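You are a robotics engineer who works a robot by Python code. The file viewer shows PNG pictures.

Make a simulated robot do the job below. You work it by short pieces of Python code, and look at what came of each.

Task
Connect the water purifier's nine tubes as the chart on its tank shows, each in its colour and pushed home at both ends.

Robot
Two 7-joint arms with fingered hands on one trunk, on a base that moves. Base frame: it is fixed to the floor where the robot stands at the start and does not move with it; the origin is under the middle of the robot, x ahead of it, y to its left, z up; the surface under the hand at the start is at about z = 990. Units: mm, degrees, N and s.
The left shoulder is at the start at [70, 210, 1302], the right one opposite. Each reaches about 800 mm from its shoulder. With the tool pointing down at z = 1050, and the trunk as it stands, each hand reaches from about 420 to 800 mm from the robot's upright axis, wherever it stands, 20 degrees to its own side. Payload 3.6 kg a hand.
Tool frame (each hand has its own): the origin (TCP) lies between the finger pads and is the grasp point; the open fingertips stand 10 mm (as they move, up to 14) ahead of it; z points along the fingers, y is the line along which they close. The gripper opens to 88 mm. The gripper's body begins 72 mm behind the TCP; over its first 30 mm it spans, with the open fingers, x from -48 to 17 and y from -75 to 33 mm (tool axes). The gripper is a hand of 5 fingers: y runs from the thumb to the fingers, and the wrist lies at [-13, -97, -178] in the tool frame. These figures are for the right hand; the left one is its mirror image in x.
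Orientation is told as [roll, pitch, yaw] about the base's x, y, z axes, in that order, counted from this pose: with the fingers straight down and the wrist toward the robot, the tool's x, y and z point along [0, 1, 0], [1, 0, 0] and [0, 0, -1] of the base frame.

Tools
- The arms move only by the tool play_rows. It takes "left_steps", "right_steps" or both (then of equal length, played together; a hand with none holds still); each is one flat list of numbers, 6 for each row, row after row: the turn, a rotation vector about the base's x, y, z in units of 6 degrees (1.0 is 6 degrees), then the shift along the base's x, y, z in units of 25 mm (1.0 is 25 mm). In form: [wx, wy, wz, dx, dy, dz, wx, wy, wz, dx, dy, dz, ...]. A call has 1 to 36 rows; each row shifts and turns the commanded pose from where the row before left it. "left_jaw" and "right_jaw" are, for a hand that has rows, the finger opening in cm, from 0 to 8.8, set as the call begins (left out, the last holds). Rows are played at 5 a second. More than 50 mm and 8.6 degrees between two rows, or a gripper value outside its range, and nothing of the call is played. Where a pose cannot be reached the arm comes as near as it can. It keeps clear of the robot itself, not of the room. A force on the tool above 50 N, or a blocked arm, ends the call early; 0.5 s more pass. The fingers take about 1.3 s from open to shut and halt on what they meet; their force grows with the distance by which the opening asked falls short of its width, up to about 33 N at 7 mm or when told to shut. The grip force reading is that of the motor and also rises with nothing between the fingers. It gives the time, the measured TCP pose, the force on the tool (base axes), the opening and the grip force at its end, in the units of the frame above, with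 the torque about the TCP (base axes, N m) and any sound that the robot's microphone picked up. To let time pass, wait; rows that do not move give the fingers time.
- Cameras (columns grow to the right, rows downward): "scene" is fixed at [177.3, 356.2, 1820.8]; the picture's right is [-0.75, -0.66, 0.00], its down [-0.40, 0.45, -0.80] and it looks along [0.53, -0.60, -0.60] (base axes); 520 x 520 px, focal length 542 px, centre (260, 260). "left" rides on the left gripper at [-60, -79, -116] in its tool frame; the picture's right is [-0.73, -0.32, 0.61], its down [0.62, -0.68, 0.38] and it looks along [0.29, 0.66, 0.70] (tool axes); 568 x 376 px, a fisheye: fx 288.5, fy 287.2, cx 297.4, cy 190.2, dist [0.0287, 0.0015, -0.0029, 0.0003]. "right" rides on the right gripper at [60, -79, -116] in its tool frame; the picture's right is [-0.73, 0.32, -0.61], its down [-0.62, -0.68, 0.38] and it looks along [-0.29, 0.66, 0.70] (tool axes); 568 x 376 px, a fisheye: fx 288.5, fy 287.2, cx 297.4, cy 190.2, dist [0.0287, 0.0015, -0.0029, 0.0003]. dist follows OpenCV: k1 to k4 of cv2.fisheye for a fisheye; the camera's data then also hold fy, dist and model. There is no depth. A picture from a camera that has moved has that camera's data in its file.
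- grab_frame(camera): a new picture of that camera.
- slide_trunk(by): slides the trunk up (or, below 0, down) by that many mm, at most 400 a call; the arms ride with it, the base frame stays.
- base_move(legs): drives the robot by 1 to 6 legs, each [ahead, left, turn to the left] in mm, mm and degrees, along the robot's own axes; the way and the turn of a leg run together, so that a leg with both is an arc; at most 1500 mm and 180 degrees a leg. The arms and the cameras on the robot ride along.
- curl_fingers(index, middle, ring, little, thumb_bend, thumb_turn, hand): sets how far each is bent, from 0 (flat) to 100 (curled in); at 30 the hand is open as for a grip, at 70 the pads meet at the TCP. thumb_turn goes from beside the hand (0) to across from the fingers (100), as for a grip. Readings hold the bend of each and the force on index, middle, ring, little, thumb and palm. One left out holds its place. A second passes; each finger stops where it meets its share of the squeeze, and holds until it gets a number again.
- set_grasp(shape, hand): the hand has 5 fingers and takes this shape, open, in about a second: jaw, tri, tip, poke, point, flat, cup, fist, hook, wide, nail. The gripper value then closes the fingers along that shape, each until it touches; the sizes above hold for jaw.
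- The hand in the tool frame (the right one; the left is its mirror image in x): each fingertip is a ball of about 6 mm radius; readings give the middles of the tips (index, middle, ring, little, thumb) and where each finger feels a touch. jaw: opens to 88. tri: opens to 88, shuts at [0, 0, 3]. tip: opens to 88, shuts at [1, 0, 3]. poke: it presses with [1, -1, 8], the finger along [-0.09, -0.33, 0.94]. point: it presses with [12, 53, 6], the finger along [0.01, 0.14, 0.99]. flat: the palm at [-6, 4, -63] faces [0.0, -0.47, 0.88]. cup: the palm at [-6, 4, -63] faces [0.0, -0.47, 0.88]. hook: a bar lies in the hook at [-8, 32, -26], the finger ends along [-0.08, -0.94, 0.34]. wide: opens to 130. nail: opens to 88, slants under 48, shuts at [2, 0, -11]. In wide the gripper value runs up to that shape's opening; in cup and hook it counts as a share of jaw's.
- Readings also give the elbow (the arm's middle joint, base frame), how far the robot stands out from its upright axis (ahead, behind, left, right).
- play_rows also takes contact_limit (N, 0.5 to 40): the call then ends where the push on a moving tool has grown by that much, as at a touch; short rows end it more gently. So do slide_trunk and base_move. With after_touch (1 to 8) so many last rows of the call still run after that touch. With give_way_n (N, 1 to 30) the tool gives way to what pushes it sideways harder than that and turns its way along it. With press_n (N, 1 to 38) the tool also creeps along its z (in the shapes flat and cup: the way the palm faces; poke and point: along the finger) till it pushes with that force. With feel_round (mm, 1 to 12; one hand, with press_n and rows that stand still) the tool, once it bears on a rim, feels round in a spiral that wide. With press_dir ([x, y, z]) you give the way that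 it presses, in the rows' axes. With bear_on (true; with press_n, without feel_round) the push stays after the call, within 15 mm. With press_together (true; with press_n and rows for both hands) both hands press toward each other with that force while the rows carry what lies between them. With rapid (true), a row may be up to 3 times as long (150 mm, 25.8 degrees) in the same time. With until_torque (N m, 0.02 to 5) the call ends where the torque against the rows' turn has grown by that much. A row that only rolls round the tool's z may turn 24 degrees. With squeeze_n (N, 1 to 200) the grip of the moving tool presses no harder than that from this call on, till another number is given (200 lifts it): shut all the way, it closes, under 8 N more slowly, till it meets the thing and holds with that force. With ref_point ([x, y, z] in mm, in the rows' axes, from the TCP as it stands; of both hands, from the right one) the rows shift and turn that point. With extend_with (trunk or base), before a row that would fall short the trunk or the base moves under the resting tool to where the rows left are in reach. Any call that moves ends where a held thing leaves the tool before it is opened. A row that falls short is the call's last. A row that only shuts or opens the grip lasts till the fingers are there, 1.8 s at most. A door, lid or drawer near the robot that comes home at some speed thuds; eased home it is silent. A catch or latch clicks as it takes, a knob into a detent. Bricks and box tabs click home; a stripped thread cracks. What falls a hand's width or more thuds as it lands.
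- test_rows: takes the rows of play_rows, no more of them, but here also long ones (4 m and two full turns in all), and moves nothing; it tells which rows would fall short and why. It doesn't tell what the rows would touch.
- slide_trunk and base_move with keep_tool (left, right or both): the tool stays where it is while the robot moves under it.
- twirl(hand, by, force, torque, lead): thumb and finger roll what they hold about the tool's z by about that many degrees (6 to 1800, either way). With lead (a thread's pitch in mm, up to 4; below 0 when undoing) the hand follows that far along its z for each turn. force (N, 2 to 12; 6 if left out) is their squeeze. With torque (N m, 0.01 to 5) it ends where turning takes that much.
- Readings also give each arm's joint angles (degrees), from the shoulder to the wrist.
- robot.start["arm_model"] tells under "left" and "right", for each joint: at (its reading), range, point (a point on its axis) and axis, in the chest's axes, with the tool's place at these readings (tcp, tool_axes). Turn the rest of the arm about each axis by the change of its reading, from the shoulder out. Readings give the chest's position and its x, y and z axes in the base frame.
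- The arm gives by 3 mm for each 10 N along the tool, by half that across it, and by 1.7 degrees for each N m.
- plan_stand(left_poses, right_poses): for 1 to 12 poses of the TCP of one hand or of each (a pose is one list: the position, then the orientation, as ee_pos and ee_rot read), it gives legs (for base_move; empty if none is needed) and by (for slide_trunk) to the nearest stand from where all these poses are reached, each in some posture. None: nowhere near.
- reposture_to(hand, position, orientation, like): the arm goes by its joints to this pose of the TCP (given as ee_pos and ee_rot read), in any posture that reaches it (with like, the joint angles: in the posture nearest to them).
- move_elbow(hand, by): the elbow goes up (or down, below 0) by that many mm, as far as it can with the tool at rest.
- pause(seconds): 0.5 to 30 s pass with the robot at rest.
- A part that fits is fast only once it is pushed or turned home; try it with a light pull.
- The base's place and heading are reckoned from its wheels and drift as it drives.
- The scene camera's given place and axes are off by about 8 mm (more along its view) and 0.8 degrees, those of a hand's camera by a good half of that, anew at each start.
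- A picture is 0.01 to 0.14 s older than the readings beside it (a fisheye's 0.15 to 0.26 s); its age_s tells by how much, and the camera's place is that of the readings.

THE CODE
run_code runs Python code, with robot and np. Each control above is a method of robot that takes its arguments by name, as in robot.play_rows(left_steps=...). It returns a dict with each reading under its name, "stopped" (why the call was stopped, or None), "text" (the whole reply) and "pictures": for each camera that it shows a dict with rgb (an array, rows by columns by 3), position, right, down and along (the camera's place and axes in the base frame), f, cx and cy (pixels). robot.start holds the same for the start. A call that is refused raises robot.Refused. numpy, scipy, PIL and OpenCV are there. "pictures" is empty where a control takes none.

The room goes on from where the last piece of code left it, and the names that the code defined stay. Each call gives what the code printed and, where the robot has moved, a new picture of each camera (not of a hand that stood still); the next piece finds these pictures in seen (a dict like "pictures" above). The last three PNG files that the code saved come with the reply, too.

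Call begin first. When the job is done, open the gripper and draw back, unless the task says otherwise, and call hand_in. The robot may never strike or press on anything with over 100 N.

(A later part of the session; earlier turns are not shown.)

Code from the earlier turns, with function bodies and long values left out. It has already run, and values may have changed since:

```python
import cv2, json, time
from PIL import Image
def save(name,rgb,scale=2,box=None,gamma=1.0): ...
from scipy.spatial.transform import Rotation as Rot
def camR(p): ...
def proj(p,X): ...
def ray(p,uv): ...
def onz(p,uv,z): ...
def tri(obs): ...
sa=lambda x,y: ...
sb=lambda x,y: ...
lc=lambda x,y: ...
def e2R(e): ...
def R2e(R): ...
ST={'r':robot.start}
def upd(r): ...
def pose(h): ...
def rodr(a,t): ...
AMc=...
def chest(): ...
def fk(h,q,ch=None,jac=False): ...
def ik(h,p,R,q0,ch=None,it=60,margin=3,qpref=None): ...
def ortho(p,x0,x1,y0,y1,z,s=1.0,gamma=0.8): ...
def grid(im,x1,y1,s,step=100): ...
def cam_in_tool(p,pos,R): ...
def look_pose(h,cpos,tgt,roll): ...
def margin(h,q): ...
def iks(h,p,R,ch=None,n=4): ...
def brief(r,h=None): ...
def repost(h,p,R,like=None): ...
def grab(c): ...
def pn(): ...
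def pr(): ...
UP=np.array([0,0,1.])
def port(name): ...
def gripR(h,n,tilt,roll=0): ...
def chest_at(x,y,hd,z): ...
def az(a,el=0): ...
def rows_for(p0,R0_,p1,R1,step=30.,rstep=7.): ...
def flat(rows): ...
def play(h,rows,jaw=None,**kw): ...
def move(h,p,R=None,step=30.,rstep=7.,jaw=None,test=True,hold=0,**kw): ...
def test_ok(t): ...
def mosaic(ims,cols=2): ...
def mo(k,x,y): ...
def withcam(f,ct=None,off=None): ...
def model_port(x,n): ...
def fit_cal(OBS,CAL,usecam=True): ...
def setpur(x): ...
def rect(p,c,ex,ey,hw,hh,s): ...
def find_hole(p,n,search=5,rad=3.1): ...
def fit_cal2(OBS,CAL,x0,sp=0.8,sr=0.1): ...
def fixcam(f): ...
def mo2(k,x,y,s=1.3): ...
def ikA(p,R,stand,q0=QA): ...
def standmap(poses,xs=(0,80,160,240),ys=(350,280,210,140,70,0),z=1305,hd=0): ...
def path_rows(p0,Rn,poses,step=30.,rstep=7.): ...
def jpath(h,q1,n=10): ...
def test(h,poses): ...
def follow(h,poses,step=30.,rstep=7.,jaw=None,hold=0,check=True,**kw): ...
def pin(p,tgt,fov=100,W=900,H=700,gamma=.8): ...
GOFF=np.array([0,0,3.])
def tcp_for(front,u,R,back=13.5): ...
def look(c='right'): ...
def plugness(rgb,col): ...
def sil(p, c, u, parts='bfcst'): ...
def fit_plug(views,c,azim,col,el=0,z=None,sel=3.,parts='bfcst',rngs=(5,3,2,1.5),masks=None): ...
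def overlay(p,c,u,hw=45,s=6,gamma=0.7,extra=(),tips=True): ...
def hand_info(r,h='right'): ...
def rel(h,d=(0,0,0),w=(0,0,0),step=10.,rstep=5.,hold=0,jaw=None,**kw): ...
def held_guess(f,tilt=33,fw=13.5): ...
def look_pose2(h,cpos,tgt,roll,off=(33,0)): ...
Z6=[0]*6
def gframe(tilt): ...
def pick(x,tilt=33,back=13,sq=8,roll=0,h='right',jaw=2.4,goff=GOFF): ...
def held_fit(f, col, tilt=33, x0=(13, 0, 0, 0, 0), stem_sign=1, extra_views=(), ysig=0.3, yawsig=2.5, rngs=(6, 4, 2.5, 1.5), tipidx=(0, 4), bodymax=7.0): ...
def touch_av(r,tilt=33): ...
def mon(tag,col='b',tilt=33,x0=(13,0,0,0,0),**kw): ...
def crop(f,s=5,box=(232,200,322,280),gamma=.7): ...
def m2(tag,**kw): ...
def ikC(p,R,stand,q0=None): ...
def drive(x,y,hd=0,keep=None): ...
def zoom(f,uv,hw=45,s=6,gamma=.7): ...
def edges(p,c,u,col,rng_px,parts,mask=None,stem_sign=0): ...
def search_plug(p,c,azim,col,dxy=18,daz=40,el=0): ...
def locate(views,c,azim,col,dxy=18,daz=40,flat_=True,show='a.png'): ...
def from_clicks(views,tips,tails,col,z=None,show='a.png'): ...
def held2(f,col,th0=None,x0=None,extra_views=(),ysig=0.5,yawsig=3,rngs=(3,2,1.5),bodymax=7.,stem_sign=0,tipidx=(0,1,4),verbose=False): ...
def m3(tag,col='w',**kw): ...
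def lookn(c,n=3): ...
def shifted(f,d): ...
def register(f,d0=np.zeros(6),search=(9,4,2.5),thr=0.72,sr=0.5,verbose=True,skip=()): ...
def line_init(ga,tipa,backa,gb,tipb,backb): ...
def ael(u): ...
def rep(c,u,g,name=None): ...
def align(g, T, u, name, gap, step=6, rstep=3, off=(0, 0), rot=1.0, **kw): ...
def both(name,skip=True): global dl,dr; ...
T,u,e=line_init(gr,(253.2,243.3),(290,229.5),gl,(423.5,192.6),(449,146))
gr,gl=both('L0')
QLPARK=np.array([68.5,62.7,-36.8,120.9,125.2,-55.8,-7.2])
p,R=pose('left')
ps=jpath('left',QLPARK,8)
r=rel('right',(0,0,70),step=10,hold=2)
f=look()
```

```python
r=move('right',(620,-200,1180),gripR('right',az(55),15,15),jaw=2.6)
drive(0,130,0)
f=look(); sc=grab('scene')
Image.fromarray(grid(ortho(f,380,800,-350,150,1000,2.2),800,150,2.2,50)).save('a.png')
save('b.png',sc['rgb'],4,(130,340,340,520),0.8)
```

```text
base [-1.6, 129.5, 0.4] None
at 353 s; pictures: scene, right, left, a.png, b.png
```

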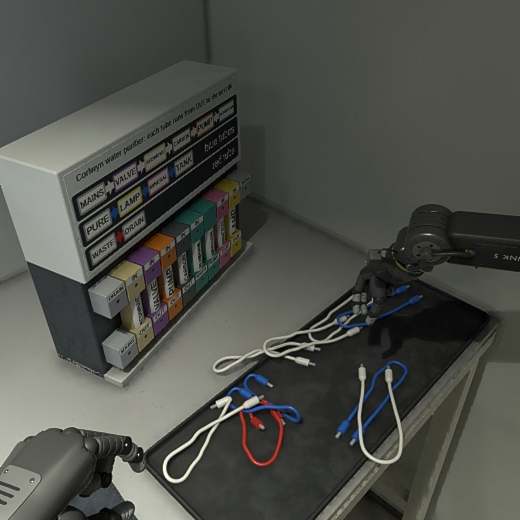

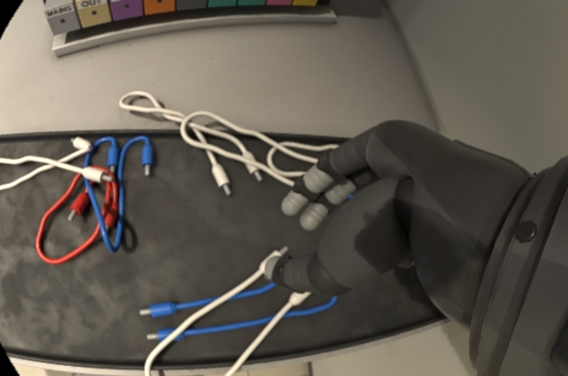

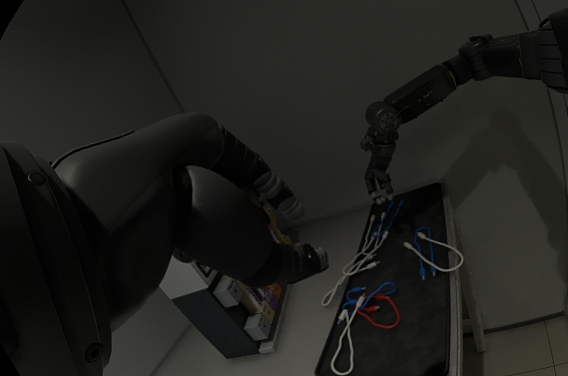

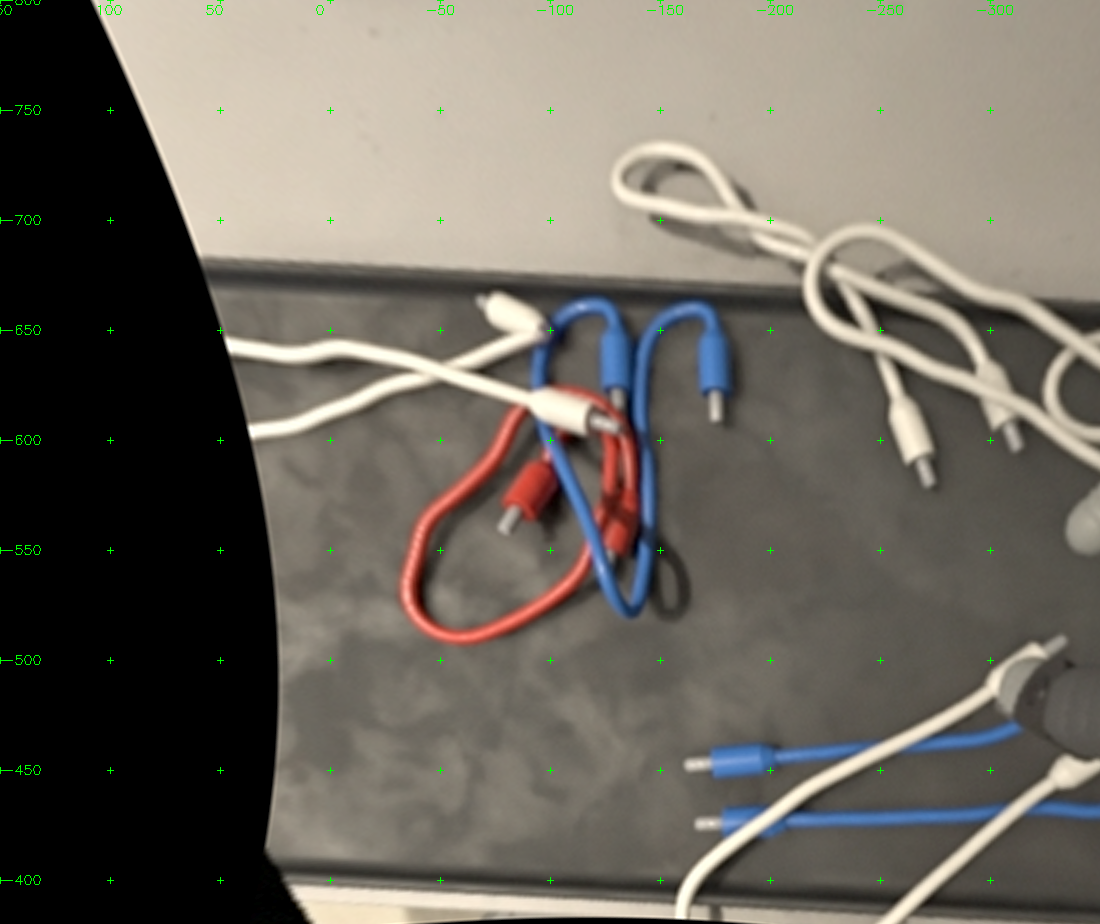

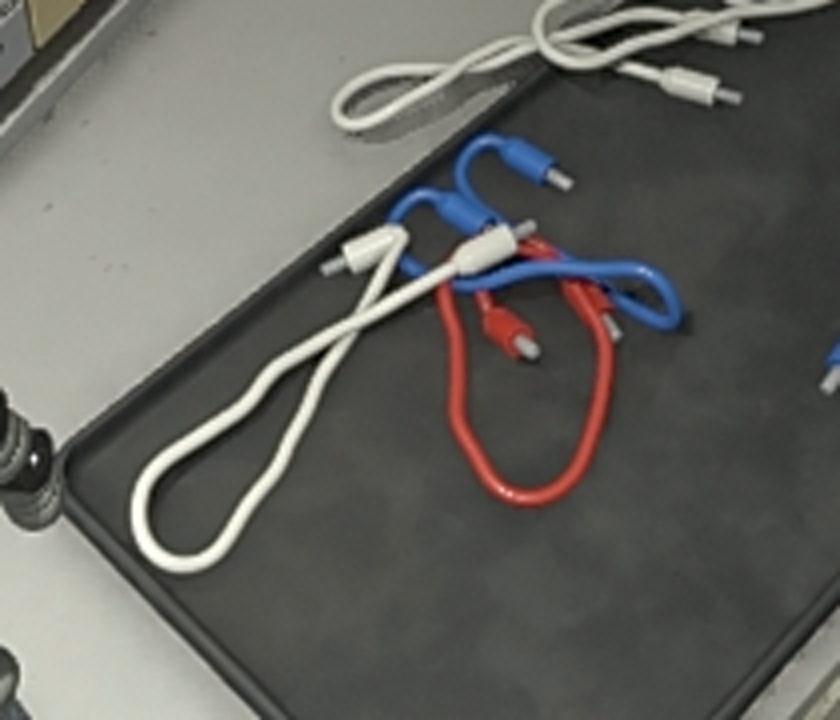

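```python
def _prep(h):
    m=AMc[h]; a=m['ax'].copy(); pt=m['pt']
    def orth(i,j,k):
        a[j]=a[j]-a[i]*(a[i]@a[j]); a[j]/=np.linalg.norm(a[j]); a[k]=a[k]-a[j]*(a[k]@a[j]); a[k]/=np.linalg.norm(a[k])
    orth(0,1,2); orth(4,5,6)
    S=pt[1]; W=pt[5]; E=pt[3]
    q4=np.linspace(m['rg'][3,0]+8,m['rg'][3,1],200)
    Wq=Rot.from_rotvec(np.radians(q4-m['at'][3])[:,None]*a[3]).apply(W-E)+E-S
    return dict(a=a,S=S,W=W,E=E,q4=q4,Wq=Wq,d=np.linalg.norm(Wq,axis=1),wt=m['Rt'].T@(W-m['tcp']))
AP={h:_prep(h) for h in ('left','right')}
def _dav(M,a,at,rg):
    # M = R(a0,t0) R(a1,t1) R(a2,t2); both solutions, as joint angles
    v=M@a[2]; c0=a[0]@a[2]; s0=a[0]@np.cross(a[1],a[2]); ph=np.arctan2(s0,c0); ac=np.arccos(np.clip(v@a[0],-1,1)); out=[]
    for sg in (1,-1):
        t1=ph+sg*ac; w=np.cos(t1)[:,None]*a[2]+np.sin(t1)[:,None]*np.cross(a[1],a[2])
        t0=np.arctan2(np.cross(w,v)@a[0],(w*v).sum(1)-(w@a[0])*(v@a[0]))
        R01=(Rot.from_rotvec(t0[:,None]*a[0])*Rot.from_rotvec(t1[:,None]*a[1])).as_matrix()
        b=np.einsum('nji,nj->ni',R01,M@a[1]); t2=np.arctan2(np.cross(a[1],b)@a[2],b@a[1])
        q=np.degrees(np.c_[t0,t1,t2])+at; mid=rg.mean(1); out.append((q-mid+180)%360-180+mid)
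    return out
def aik(h,p,R,stands,nsw=36):
    # stands: N x 4 (x,y,heading,z). returns q[N,nsw,2,7], margin[N,nsw,2], elbow[N,nsw,3]
    P_=AP[h]; m=AMc[h]; st=np.atleast_2d(np.array(stands,float)); N=len(st)
    cR=Rot.from_rotvec(np.radians(st[:,2])[:,None]*UP); cp=st[:,[0,1,3]]
    Wt=cR.inv().apply(np.array(p,float)+R@P_['wt']-cp)-P_['S']; d=np.linalg.norm(Wt,axis=1)
    i0=P_['d'].argmax(); dd=P_['d'][i0:][::-1]; q4=np.interp(d,dd,P_['q4'][i0:][::-1]); ok=(d<dd[-1])&(d>dd[0])
    R4=Rot.from_rotvec(np.radians(q4-m['at'][3])[:,None]*P_['a'][3]); w0=R4.apply(P_['W']-P_['E'])+P_['E']-P_['S']
    w0/=np.linalg.norm(w0,axis=1)[:,None]; w1=Wt/d[:,None]; cx=np.cross(w0,w1); sn=np.linalg.norm(cx,axis=1)+1e-12
    Ra=Rot.from_rotvec(cx/sn[:,None]*np.arctan2(sn,(w0*w1).sum(1))[:,None]); idx=np.repeat(np.arange(N),nsw); sw=np.tile(np.arange(nsw)*2*np.pi/nsw,N)
    Rs=Rot.from_rotvec(w1[idx]*sw[:,None])*Ra[idx]
    s1,s2=_dav(Rs.as_matrix(),P_['a'][:3],m['at'][:3],m['rg'][:3])
    mg=lambda q,rg:np.minimum(q-rg[:,0],rg[:,1]-q).min(-1)
    qs=np.where((mg(s1,m['rg'][:3])>=mg(s2,m['rg'][:3]))[:,None],s1,s2)
    Mw=((cR[idx]*Rs*R4[idx]).inv()).as_matrix()@(R@np.linalg.inv(m['Rt']))
    ws=_dav(Mw,P_['a'][4:],m['at'][4:],m['rg'][4:])
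    ws=[np.where((ws[0][:,1]>=ws[1][:,1])[:,None],ws[0],ws[1]),np.where((ws[0][:,1]>=ws[1][:,1])[:,None],ws[1],ws[0])]
    q=np.stack([np.c_[qs,q4[idx],w] for w in ws],1); M=np.where(ok[idx][:,None],mg(q,m['rg']),-99)
    el=cR[idx].apply(Rs.apply(P_['E']-P_['S'])+P_['S'])+cp[idx]
    return q.reshape(N,nsw,2,7),M.reshape(N,nsw,2),el.reshape(N,nsw,3)
def fam_ok(q,fam):
    # right arm: A: q7 low side, C: flipped
    return np.ones(q.shape[:-1],bool)
def stand_now():
    b=ST['r']['robot x, y, heading']; return np.array([b[0],b[1],b[2],ST['r']['chest position'][2]])
def best_stand(poses,h='right',branch=(0,),xs=range(-120,241,30),ys=range(20,561,30),zs=None,hds=(0,),wmove=0.015,cap=25,top=1,verbose=True):
    s0=stand_now(); zs=zs or (s0[3],)
    st=np.array([(x,y,hd,z) for x in xs for y in ys for z in zs for hd in hds]+[s0],float); tot=np.full(len(st),99.); qq=[]
    for p,R in poses:
        q,M,el=aik(h,p,R,st); M=M[:,:,list(branch)].copy(); q=q[:,:,list(branch)]
        bad=(el[...,1]<-540)|(el[...,2]<1150); M[bad]=-50
        Mf=M.reshape(len(st),-1); j=Mf.argmax(1); tot=np.minimum(tot,Mf.max(1)); qq.append(q.reshape(len(st),-1,7)[np.arange(len(st)),j])
    sc=np.minimum(tot,cap)-wmove*np.linalg.norm((st-s0)[:,[0,1,3]],axis=1)+0.02*tot; o=np.argsort(-sc)[:top]
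    if verbose:
        for j in o: print('stand',st[j].round(),'margin',round(tot[j]),'(now',round(tot[-1]),')',[a[j].round().astype(int).tolist() for a in qq])
    return st[o[0]]
p,R=pose('right'); q,M,el=aik('right',p,R,[stand_now()]); j=np.abs(q[0]-ST['r']['right_joint angles']).max(-1); print(j.min(),ST['r']['right_joint angles'],q[0].reshape(-1,7)[j.argmin()])
t0=time.time()
s=best_stand([((495,-315,1010),gripR('right',az(-35),0,0)),((560,-250,1030),gripR('right',az(30),0,0))],top=3); print(time.time()-t0)
```

```text
25.247493592887096 [104.7, 83.5, -110.1, 104.0, -102.3, 61.3, -114.6] [  81.09   83.08  -84.85  102.49 -103.72   63.58 -115.67]
stand [  30.  290.    0. 1392.] margin 26 (now 14 ) [[77, 15, 120, 43, 37, 55, -91], [75, 66, -105, 75, -132, 55, -87]]
stand [  60.  290.    0. 1392.] margin 25 (now 14 ) [[78, 10, 117, 56, 44, 49, -99], [78, 71, -109, 83, -134, 56, -83]]
stand [  90.  290.    0. 1392.] margin 25 (now 14 ) [[78, 7, 116, 66, 51, 45, -107], [81, 76, -114, 90, -137, 56, -79]]
0.34227705001831055
at 353 s; pictures: none, as the robot has not moved
```

```python
def best_stand(poses,h='right',branch=(0,),xs=range(-120,241,30),ys=range(20,561,30),zs=None,hds=(0,),wmove=0.015,cap=25,top=1,verbose=True):
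    s0=stand_now(); zs=zs or (s0[3],)
    st=np.array([(x,y,hd,z) for x in xs for y in ys for z in zs for hd in hds]+[s0],float); tot=np.full(len(st),99.); qq=[]
    for p,R in poses:
        q,M,el=aik(h,p,R,st,48); M=M[:,:,list(branch)].copy(); q=q[:,:,list(branch)]
        bad=(el[...,1]<-540)|(el[...,2]<1150); M[bad]=-50; M[(q[...,2]>0)|(q[...,1]<12)]=-50
        Mf=M.reshape(len(st),-1); j=Mf.argmax(1); tot=np.minimum(tot,Mf.max(1)); qq.append(q.reshape(len(st),-1,7)[np.arange(len(st)),j])
    sc=np.minimum(tot,cap)-wmove*np.linalg.norm((st-s0)[:,[0,1,3]],axis=1)+0.02*tot; o=np.argsort(-sc)[:top]
    if verbose:
        for j in o: print('stand',st[j].round(),'margin',round(tot[j]),'(now',round(tot[-1]),')',[a[j].round().astype(int).tolist() for a in qq])
    return st[o[0]]
s=best_stand([((485,-305,1010),gripR('right',az(-33),0,0)),((560,-250,1030),gripR('right',az(30),0,0))],top=2)
r=move('right',(520,-330,1130),gripR('right',az(10),10,10))
drive(*s[:3])
u=az(-33)
r=move('right',np.array([495,-320,1005])-45*u+UP*55,gripR('right',az(-15),15,10),hold=2); f1=look()
r=move('right',np.array([495,-320,1005])-25*u+UP*65+np.array([-30,-35,0]),gripR('right',az(10),10,22),hold=2); f2=look(); brief(r,'right')
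Image.fromarray(mosaic([zoom(g,proj(g,[490,-312,1006])[0],60,5) for g in (f1,f2)])).save('a.png')
```

```text
stand [ 240.  470.    0. 1392.] margin 26 (now 3 ) [[66, 82, -115, 51, -103, 55, -71], [17, 95, -65, 75, -122, 23, -102]]
stand [ 240.  500.    0. 1392.] margin 28 (now 3 ) [[55, 75, -106, 32, -93, 53, -84], [29, 92, -74, 65, -108, 22, -120]]
base [242.9, 467.0, -0.2] None
right pos [444.2, -341.6, 1069.9] rot [9.9, 22.0, -80.0] F [0.0, -0.6, -0.1] open 23.6 grip 0.1 q [18.0, 83.5, -57.7, 17.0, -45.3, 57.4, -173.1] elbow [345.3, -44.1, 1333.1]
stopped None base [242.9, 467.0, -0.2] out [458.0, 267.0, 515.0, 874.0] chest [246.6, 468.0, 1385.9]
at 366 s; pictures: scene, right, left, a.png
```

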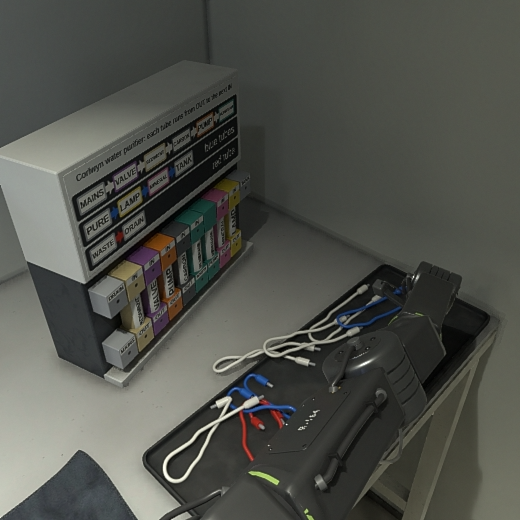

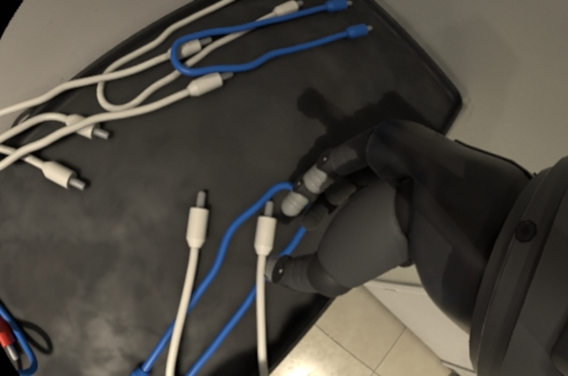

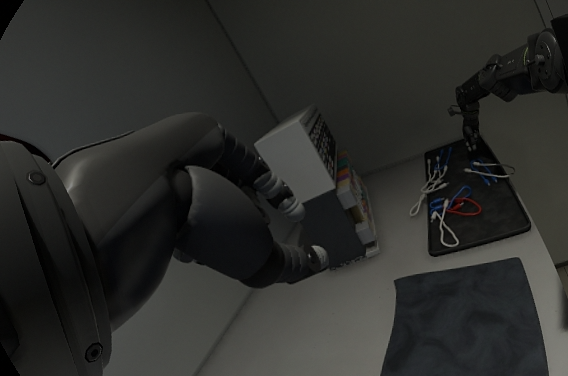

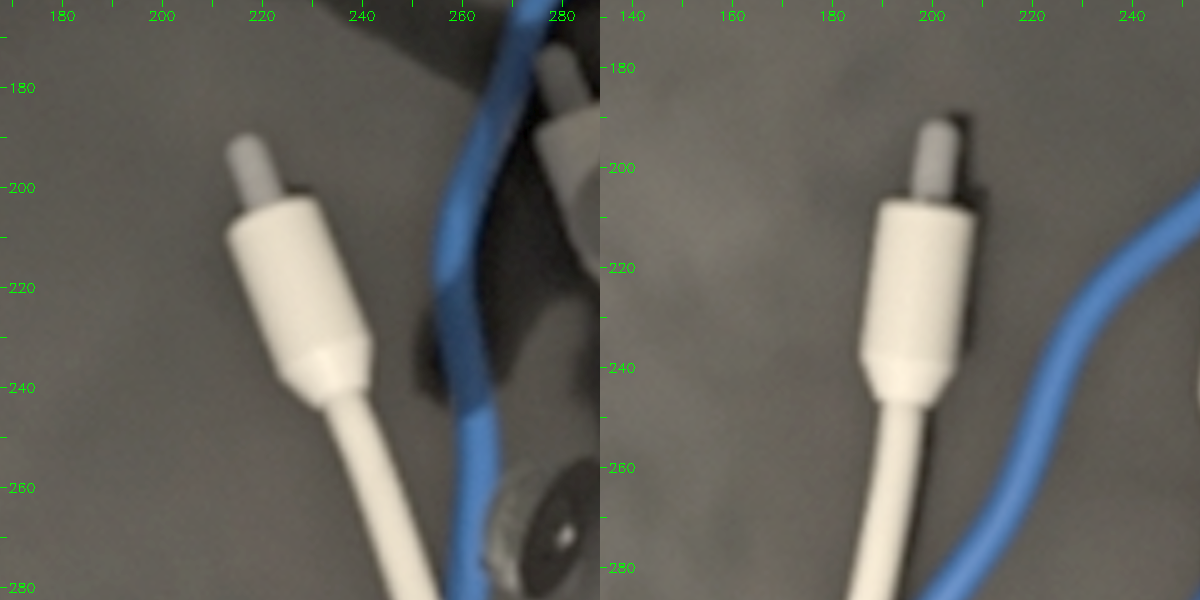

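```python
r=upd(robot.move_elbow(hand='left',by=110)); brief(r,'left')
x=from_clicks([f1,f2],[(216.5,190.5),(201.5,191)],[(236,242),(194,247.5)],'w')
```

```text
left pos [642.1, 577.3, 1435.5] rot [-17.3, -33.3, -64.5] F [-0.3, 0.6, 0.9] open 18.8 grip 0.1 q [91.3, 70.3, -64.6, 120.4, 138.4, -47.4, -17.7] elbow [446.0, 959.3, 1402.2]
stopped None base [242.9, 467.0, -0.2] out [457.0, 267.0, 560.0, 873.0] chest [245.3, 468.2, 1387.1]
len 41.4 plug [ 497.1 -324.7 1000.9  -55.4    0.8] [47, 47] 0.2
at 368 s; pictures: scene, a.png
```

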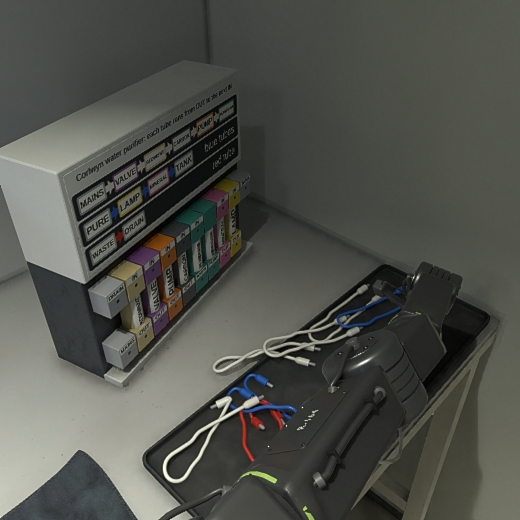

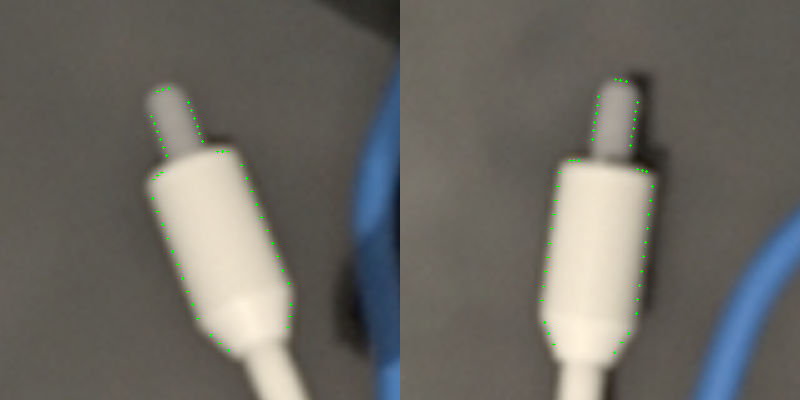

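```python
u=az(x[3]); Rg=gripR('right',u,3,0); pg=tcp_for([x[0],x[1],1002],u,Rg,12)+1.0*np.cross(UP,u)
print(test('right',[(pg+UP*25,Rg),(pg,Rg)]))
r=play('right',[Z6]*3,jaw=3.0); r=move('right',pg+UP*20,Rg,hold=2,jaw=2.0); print(r['right_joint angles'])
r=rel('right',(0,0,-24),step=1.5,contact_limit=3); hand_info(r); print(pg)
f0=look(); Image.fromarray(overlay(f0,x[:3],u,hw=50,s=6)).save('a.png')
```

```text
True
[28.0, 73.0, -43.3, 36.6, -125.3, 77.9, -67.0]
STOPPED: stopped in row 16 (right hand): the force on the tool changed by as much as was asked; the commanded pose now lies on the row's line, as far along as the tool got
pos [491.7, -312.9, 1004.9] rot [2.9, 0.0, -145.1] F [0.8, -1.7, 0.4] M [-0.02, 0.02, 0.01] open 20.3 grip 0.0 ff [0.0, 0.0, 0.0, 0.0, 0.0, 0.0] tips [[7.0, 15.5, 3.1], [-7.7, 17.0, 3.1], [-0.5, -17.0, 1.5]] stop stopped in row 16 (right hand): the force on the tool changed by as much as was asked; the commanded pose now lies on the row's line, as far along as the tool got []
[ 491.04 -314.09 1005.  ]
at 376 s; pictures: scene, right, a.png
```

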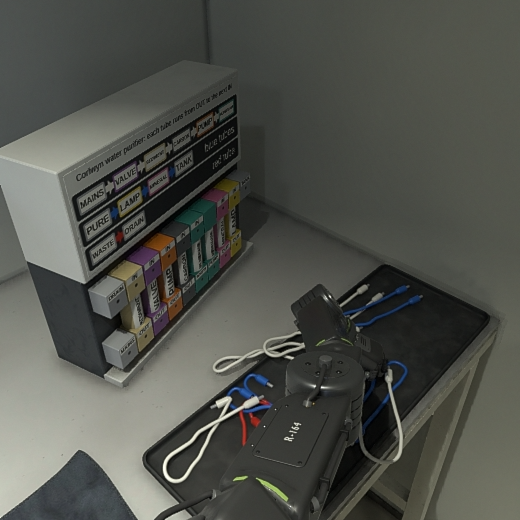

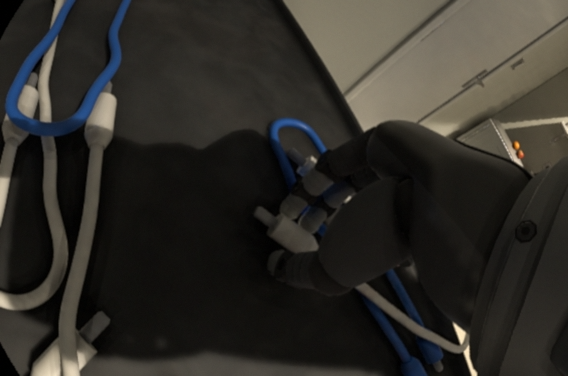

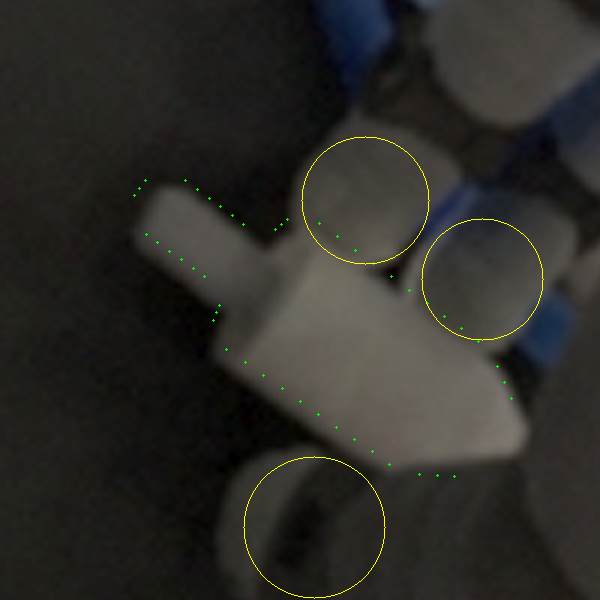

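```python
r=play('right',[Z6]*8,jaw=0.9,squeeze_n=200); hand_info(r); print(r['right_bend'])
cr=[]
def m4(tag,gamma=0.6):
    r=ST['r']; f=look(); cr.append(crop(f,4,(240,195,325,275),gamma))
    print(tag,'t',r['time'],'open',r['right_opening'],'grip',r['right_grasp_force'],'ff',[r['right_finger forces'][i] for i in (0,1,4)],[r['right_fingertips'][i] for i in (0,1,4)],[r['right_bend'][i] for i in (0,1,4,5)],r['stopped']); return f
m4('closed')
r=rel('right',(0,0,14),step=4,hold=2); m4('lift')
r=upd(robot.pause(seconds=10)); m4('wait')
r=upd(robot.pause(seconds=10)); m4('wait')
Image.fromarray(mosaic(cr,4)).save('a.png')
```

```text
pos [491.5, -312.7, 1005.1] rot [2.9, 0.1, -145.1] F [-0.05, -0.13, 1.1] M [0.04, 0.0, 0.0] open 10.7 grip 7.4 ff [4.0, 4.3, 0.1, 0.1, 8.0, 0.1] tips [[7.0, 10.5, 2.9], [-7.5, 9.3, 2.4], [-0.4, -11.8, 1.4]] stop None [('right_touch', [[7.1, 5.6, 3.8], [-6.3, 5.8, 3.6], None, None, [-0.7, -7.9, 2.9]])]
[67.0, 66.0, 100.0, 100.0, 65.0, 100.0]
closed t 378.9 open 10.7 grip 7.4 ff [4.0, 4.3, 8.0] [[7.0, 10.5, 2.9], [-7.5, 9.3, 2.4], [-0.4, -11.8, 1.4]] [67.0, 66.0, 65.0, 100.0] None
lift t 380.8 open 10.0 grip 8.6 ff [2.7, 2.6, 5.1] [[7.2, 10.2, 3.7], [-6.6, 11.1, 2.0], [-0.4, -11.8, 1.4]] [66.0, 66.0, 65.0, 100.0] None
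wait t 390.9 open 9.0 grip 2.1 ff [0.9, 1.5, 2.4] [[7.2, 10.2, 3.7], [-7.0, 9.8, 2.5], [0.2, -13.2, 3.3]] [66.0, 66.0, 65.0, 100.0] None
wait t 400.9 open 9.0 grip 0.1 ff [0.0, 0.0, 0.0] [[7.7, 10.0, 2.8], [-6.2, 10.4, 4.3], [-1.0, -11.3, 1.7]] [66.0, 66.0, 66.0, 100.0] None
at 401 s; pictures: scene, right, a.png
```

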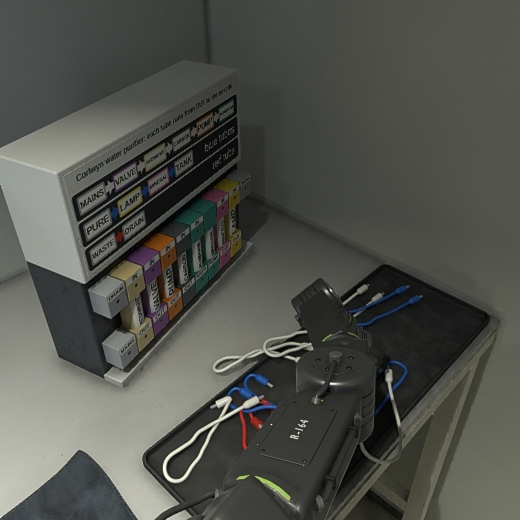

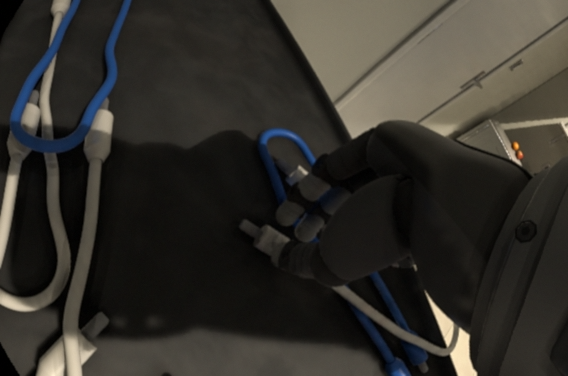

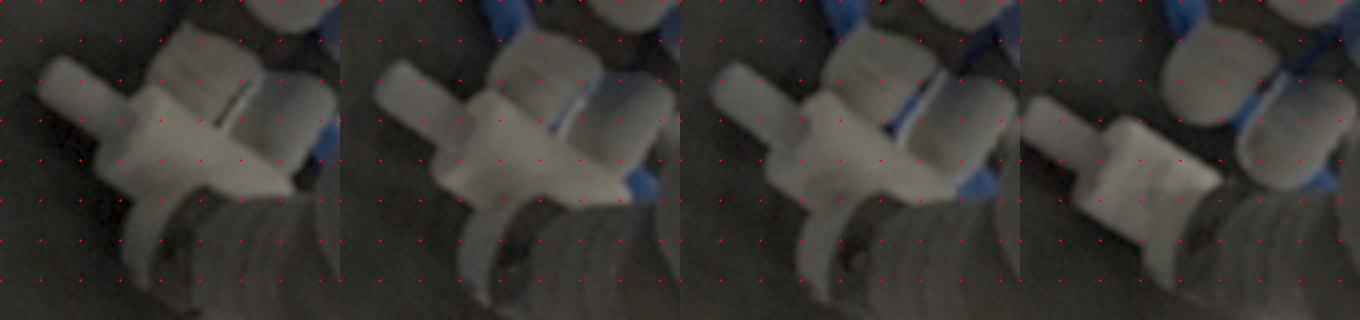

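```python
r=play('right',[Z6]*3,jaw=2.6,squeeze_n=8)
r=follow('right',[((495,-310,1080),gripR('right',az(-50),5,0)),((560,-200,1130),gripR('right',az(15),20,10))])
upd(robot.set_grasp(shape='tip',hand='right')); play('right',[Z6]*4,jaw=2.4)
s=best_stand([((655,-85,1006),gripR('right',az(60),20,0)),((750,-40,1005),gripR('right',az(13),20,0))],xs=range(-120,201,20),ys=range(20,401,20))
drive(*s[:3])
def survey(c,a=None,tilt=20,back=50,h=60):
    # two views of a point c from behind, heading a
    out=[]
    for da,ro,side in ((0,8,0),(18,24,-42)):
        u=az(a); p=np.array(c,float)-back*u+UP*h+side*np.cross(UP,u)+(0 if side==0 else 15*u+UP*10)
        move('right',p,gripR('right',az(a+da),tilt,ro),hold=2); out.append(look())
    return out
def showz(views,c,hw=60,s=5,name='a.png',gamma=.7):
    Image.fromarray(mosaic([zoom(g,proj(g,c)[0],hw,s,gamma) for g in views],len(views))).save(name)
V=survey((655,-85,1005),40); showz(V,(650,-90,1005))
```

```text
stand [ 160.  400.    0. 1386.] margin 26 (now 18 ) [[8, 73, -31, 87, -123, 28, -126], [82, 52, -121, 77, -137, 55, -39]]
base [162.5, 400.4, -0.5] None
at 414 s; pictures: scene, right, left, a.png
```

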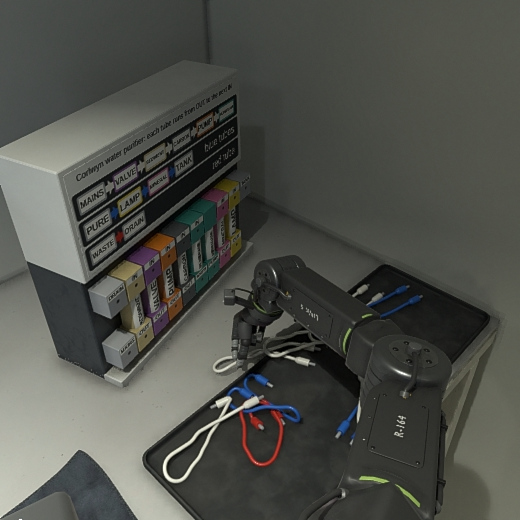

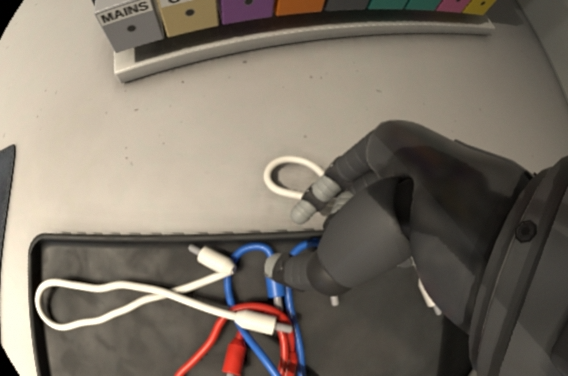

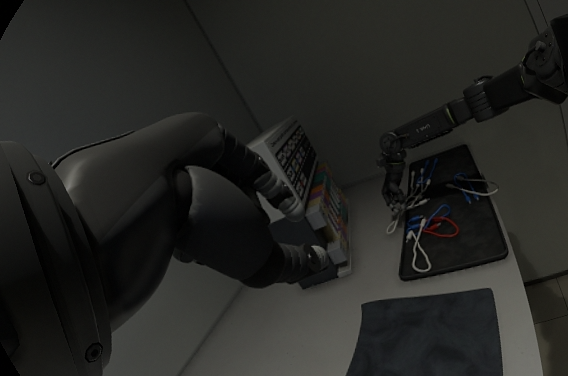

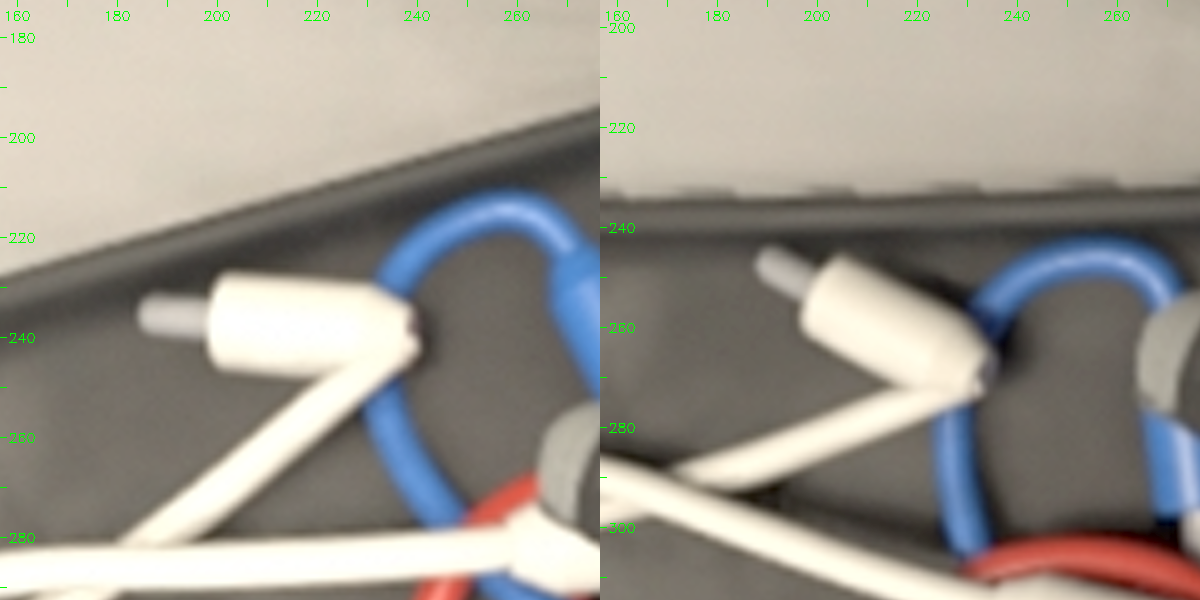

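```python
def flip_wrist(p=None):
    h='right'; q=np.array(ST['r'][h+'_joint angles']); 
    # go up to a pose with a nearly straight wrist, then take the mirrored wrist solution
    q1=q.copy(); q1[5]=np.sign(q[5])*12
    p1,R1,pts=fk(h,q1); print('straight-wrist pose',p1); return q1,p1,R1
r=move('right',(640,-150,1200),gripR('right',az(45),40,10)); brief(r,'right')
q=np.array(r['right_joint angles']); qf=q.copy(); qf[4]+=180; qf[5]*=-1; qf[6]+=180; print(qf)
ps=jpath('right',qf,8); print(np.array([a for a,b in ps]))
```

```text
right pos [640.3, -150.7, 1200.7] rot [40.1, 10.0, -45.4] F [0.0, -0.2, -0.4] open 22.3 grip 0.0 q [23.2, 102.2, -43.9, 89.7, -60.8, 26.6, -139.5] elbow [230.3, -111.6, 1437.1]
stopped None base [162.5, 400.4, -0.5] out [506.0, 267.0, 561.0, 636.0] chest [163.5, 400.9, 1385.9]
[ 23.2 102.2 -43.9  89.7 119.2 -26.6  40.5]
[[ 673.19 -144.   1248.26]
 [ 692.98 -171.16 1286.25]
 [ 694.49 -213.78 1297.91]
 [ 681.18 -248.29 1280.6 ]
 [ 661.56 -257.23 1245.92]
 [ 644.85 -236.67 1212.3 ]
 [ 636.97 -195.87 1195.26]
 [ 638.78 -150.3  1200.84]]
at 416 s; pictures: scene, right
```

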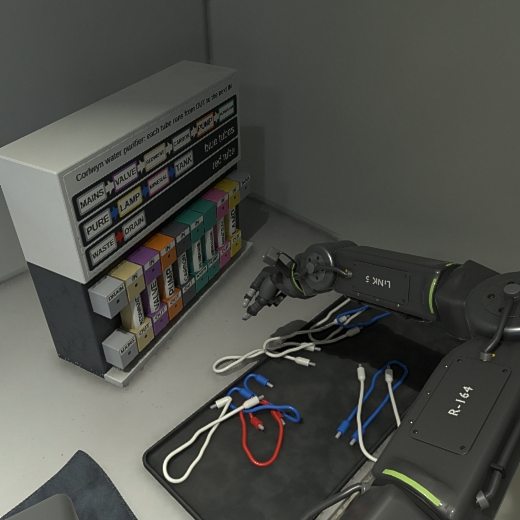

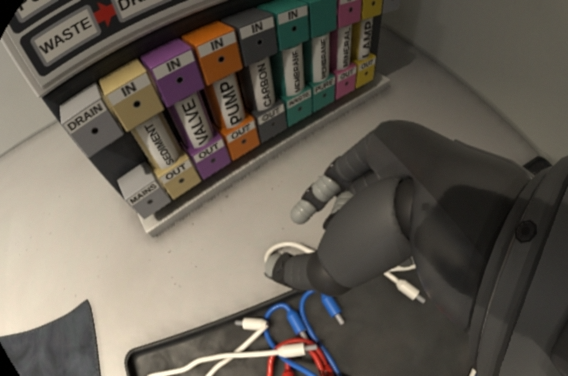

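```python
p,R=pose('right'); r=repost('right',p,R,qf); brief(r,'right')
showz(V,(612,-112,1022),45,6)
for nm,ps in [('turn',[((612,-112,1022),gripR('right',az(75),0,0)),((640,-30,1030),gripR('right',az(140),0,20)),((720,-30,1015),gripR('right',az(193),0,30))]),
  ('L0',[(port('L0')-110*pn()-UP*58,gripR('right',pn(),35,0)),(port('L0')-12*pn(),gripR('right',pn(),35,10))]),
  ('L8',[(port('L8')-110*pn()-UP*58,gripR('right',pn(),35,0)),(port('L8')-12*pn(),gripR('right',pn(),35,10))])]:
    print(nm); best_stand(ps,branch=(1,),xs=range(-120,241,20),ys=range(0,401,20)); best_stand(ps,branch=(0,),xs=range(-120,241,20),ys=range(0,401,20))
```

```text
right pos [641.7, -150.4, 1199.3] rot [39.9, 9.9, -45.5] F [0.0, -0.1, -0.3] open 22.3 grip 0.1 q [25.3, 101.5, -45.1, 89.8, 116.8, -27.2, 42.1] elbow [230.4, -113.7, 1433.5]
stopped None base [162.5, 400.4, -0.5] out [507.0, 267.0, 561.0, 634.0] chest [163.7, 402.5, 1388.2]
turn
stand [ 220.  320.    0. 1388.] margin 25 (now 19 ) [[-39, 106, -12, 117, 9, -32, 109], [76, 75, -104, 104, 86, -49, -22], [89, 52, -122, 81, 103, -56, -79]]
stand [ 180.  340.    0. 1388.] margin 23 (now 19 ) [[-20, 70, 0, 108, -141, 47, -135], [86, 68, -114, 92, -83, 47, 149], [87, 45, -122, 65, -68, 58, 89]]
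L0
stand [ 140.  400.    0. 1388.] margin 26 (now 24 ) [[49, 58, -77, 82, 15, -55, 144], [79, 46, -108, 60, 51, -43, 134]]
stand [  60.  260.    0. 1388.] margin 19 (now 4 ) [[81, 29, -127, 66, -143, 55, -13], [76, 12, -107, 21, -116, 44, -57]]
L8
stand [ 240.  140.    0. 1388.] margin 30 (now -50 ) [[41, 62, -64, 63, 24, -35, 126], [58, 43, -51, 32, 47, -40, 85]]
stand [ 180.   20.    0. 1388.] margin 15 (now -50 ) [[81, 46, -129, 66, -149, 41, -17], [78, 29, -119, 27, -98, 33, -69]]
at 419 s; pictures: scene, a.png
```

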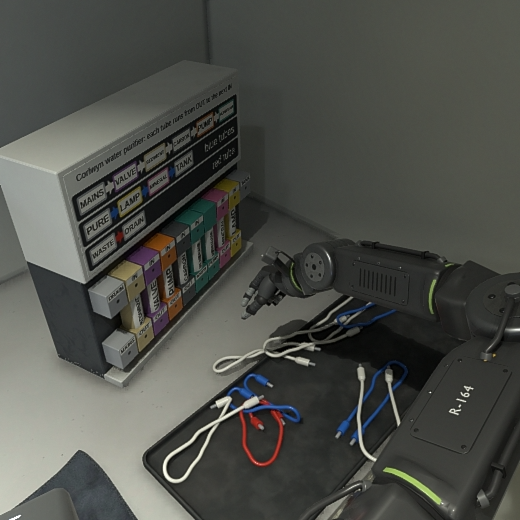

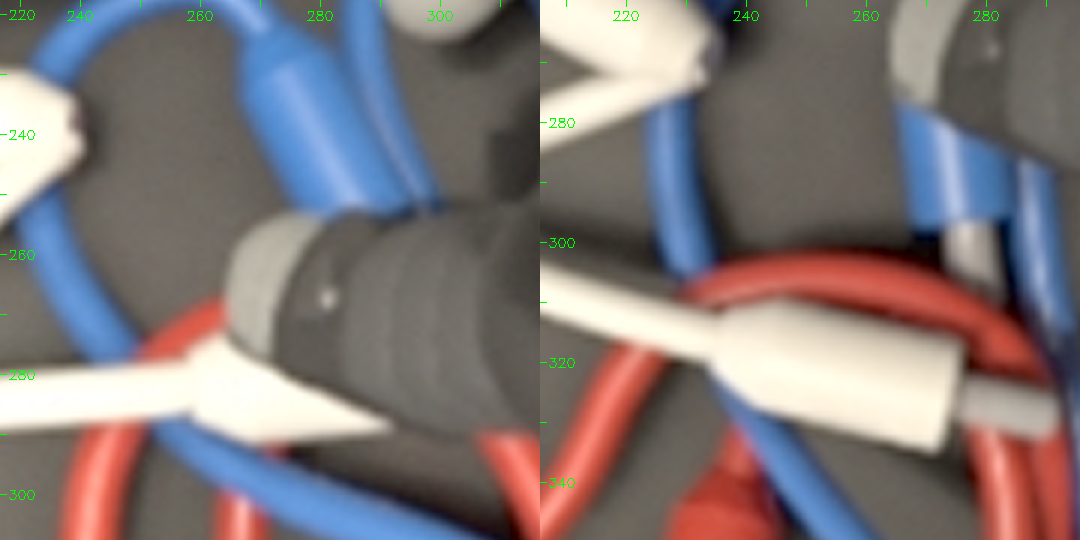

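```python
def survey(c,a,tilt=15,back=60,h=50):
    out=[]; u=az(a); l=np.cross(UP,u)
    for da,ro,d in ((8,24,-(back-10)*u-45*l+UP*(h+10)),(0,2,-back*u+UP*h)):
        move('right',np.array(c,float)+d,gripR('right',az(a+da),tilt,ro),hold=2); out.append(look())
    return out
V=survey((612,-112,1022),70); showz(V,(612,-112,1022),45,6); brief(ST['r'],'right')
```

```text
right pos [593.1, -168.7, 1071.3] rot [14.7, 1.8, -20.0] F [-0.8, 0.3, -0.7] open 22.3 grip 0.1 q [9.7, 95.1, -43.7, 84.5, 118.2, -20.6, -1.0] elbow [247.7, -116.5, 1398.2]
stopped None base [162.5, 400.4, -0.5] out [472.0, 267.0, 561.0, 643.0] chest [163.8, 402.1, 1388.2]
at 423 s; pictures: scene, right, a.png
```

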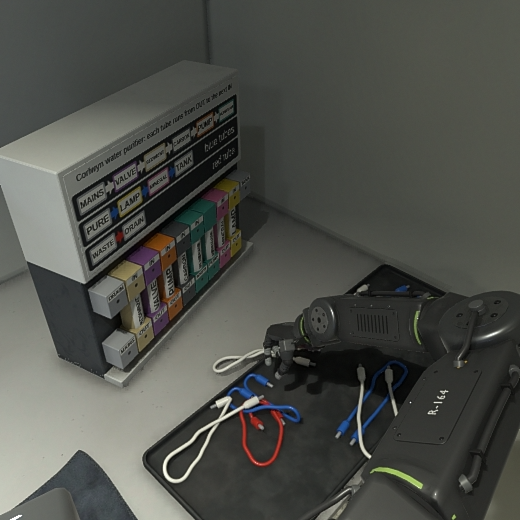

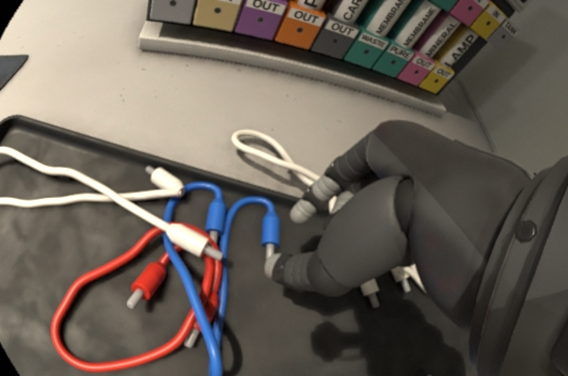

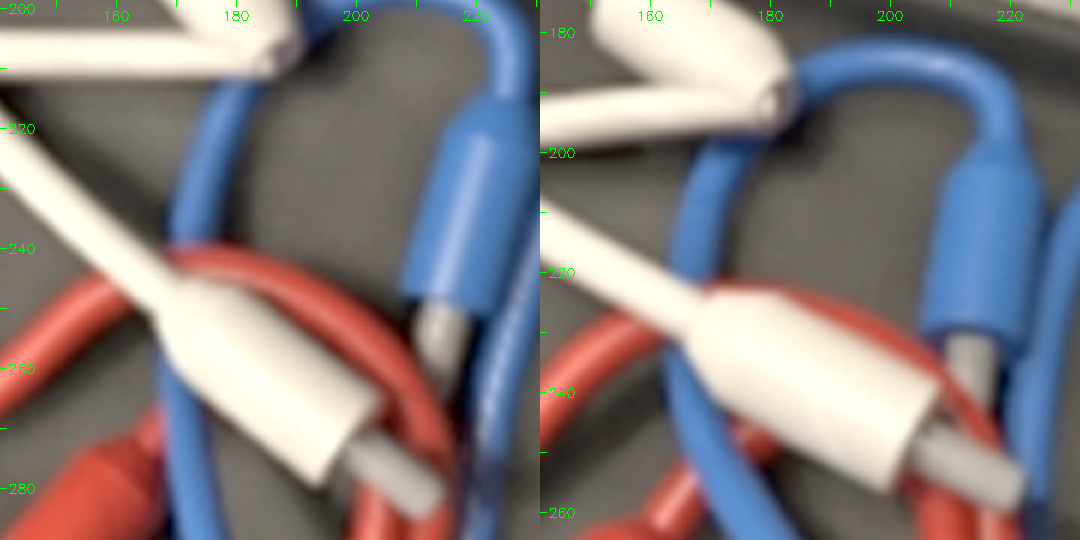

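```python
x=from_clicks(V,[(212.5,281.5),(220.5,255.5)],[(168,248.5),(166.5,226.5)],'w')
def grasp(x,lead=1,tilt=0,back=12,sq=8,raised=False,jaw=2.4,roll=0,side=0.,h='right',daz=0):
    u=az(x[3]+daz,x[4] if raised else 0); Rg=gripR(h,lead*u,tilt,roll); pg=np.array(x[:3])-back*u-Rg@GOFF+side*np.cross(UP,u)
    if not test(h,[(pg+UP*25,Rg),(pg,Rg)]): raise RuntimeError('pick not reachable')
    r=follow(h,[(pg+UP*30,Rg),(pg+UP*13,Rg)],hold=1,jaw=jaw,check=False)
    if raised:
        r=move(h,pg-UP*0.7,Rg,step=2,contact_limit=2.5,test=False)
        r=play(h,[Z6]*7,jaw=0,squeeze_n=sq)
    else:
        r=rel(h,(0,0,-18),step=1.5,contact_limit=2.5); print('touch z',r[h+'_ee_pos'][2],'want',round(pg[2],1),r.get(h+'_touch'))
        r=play(h,[Z6]*6,jaw=0,squeeze_n=sq,press_n=2.5,press_dir=[0,0,-1])
    hand_info(r,h); return r
def play(h,rows,jaw=None,**kw):
    r=None
    for i in range(0,len(rows),36):
        k={h+'_steps':flat(rows[i:i+36])}
        if jaw is not None: k[h+'_jaw']=jaw
        r=upd(robot.play_rows(**k,**kw))
        if 'heard' in r: print('HEARD',r['heard'])
        if r['stopped']:
            if 'by as much as was asked' not in r['stopped']: print('STOPPED:',r['stopped'])
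            break
    return r
def upd(r):
    ST['r']={**{k:v for k,v in ST['r'].items() if 'touch' not in k and 'mean' not in k and k!='heard'},**r}; return r
plan=[((615,-100,1055),gripR('right',az(85),0,8)),((610,-45,1045),gripR('right',az(150),0,25)),((660,-40,1035),gripR('right',az(190),0,28)),((745,-35,1012),gripR('right',az(195),0,22))]
print(test('right',[((612,-110,1022),gripR('right',az(75),0,0))]+plan))
```

```text
len 40.2 plug [ 595.9 -125.6 1020.9 -109.7    5.6] [47, 47] 0.35
TEST: right hand would fall short: row 19 (row 19: joint 6 at its end (1 is at the shoulder); short by 8.0 mm and 1.0 degrees; the last pose is in reach with the trunk moved by -50.0 mm; with extend_with the robot looks for a place from which the rows are in reach)
False
at 423 s; pictures: scene, a.png
```

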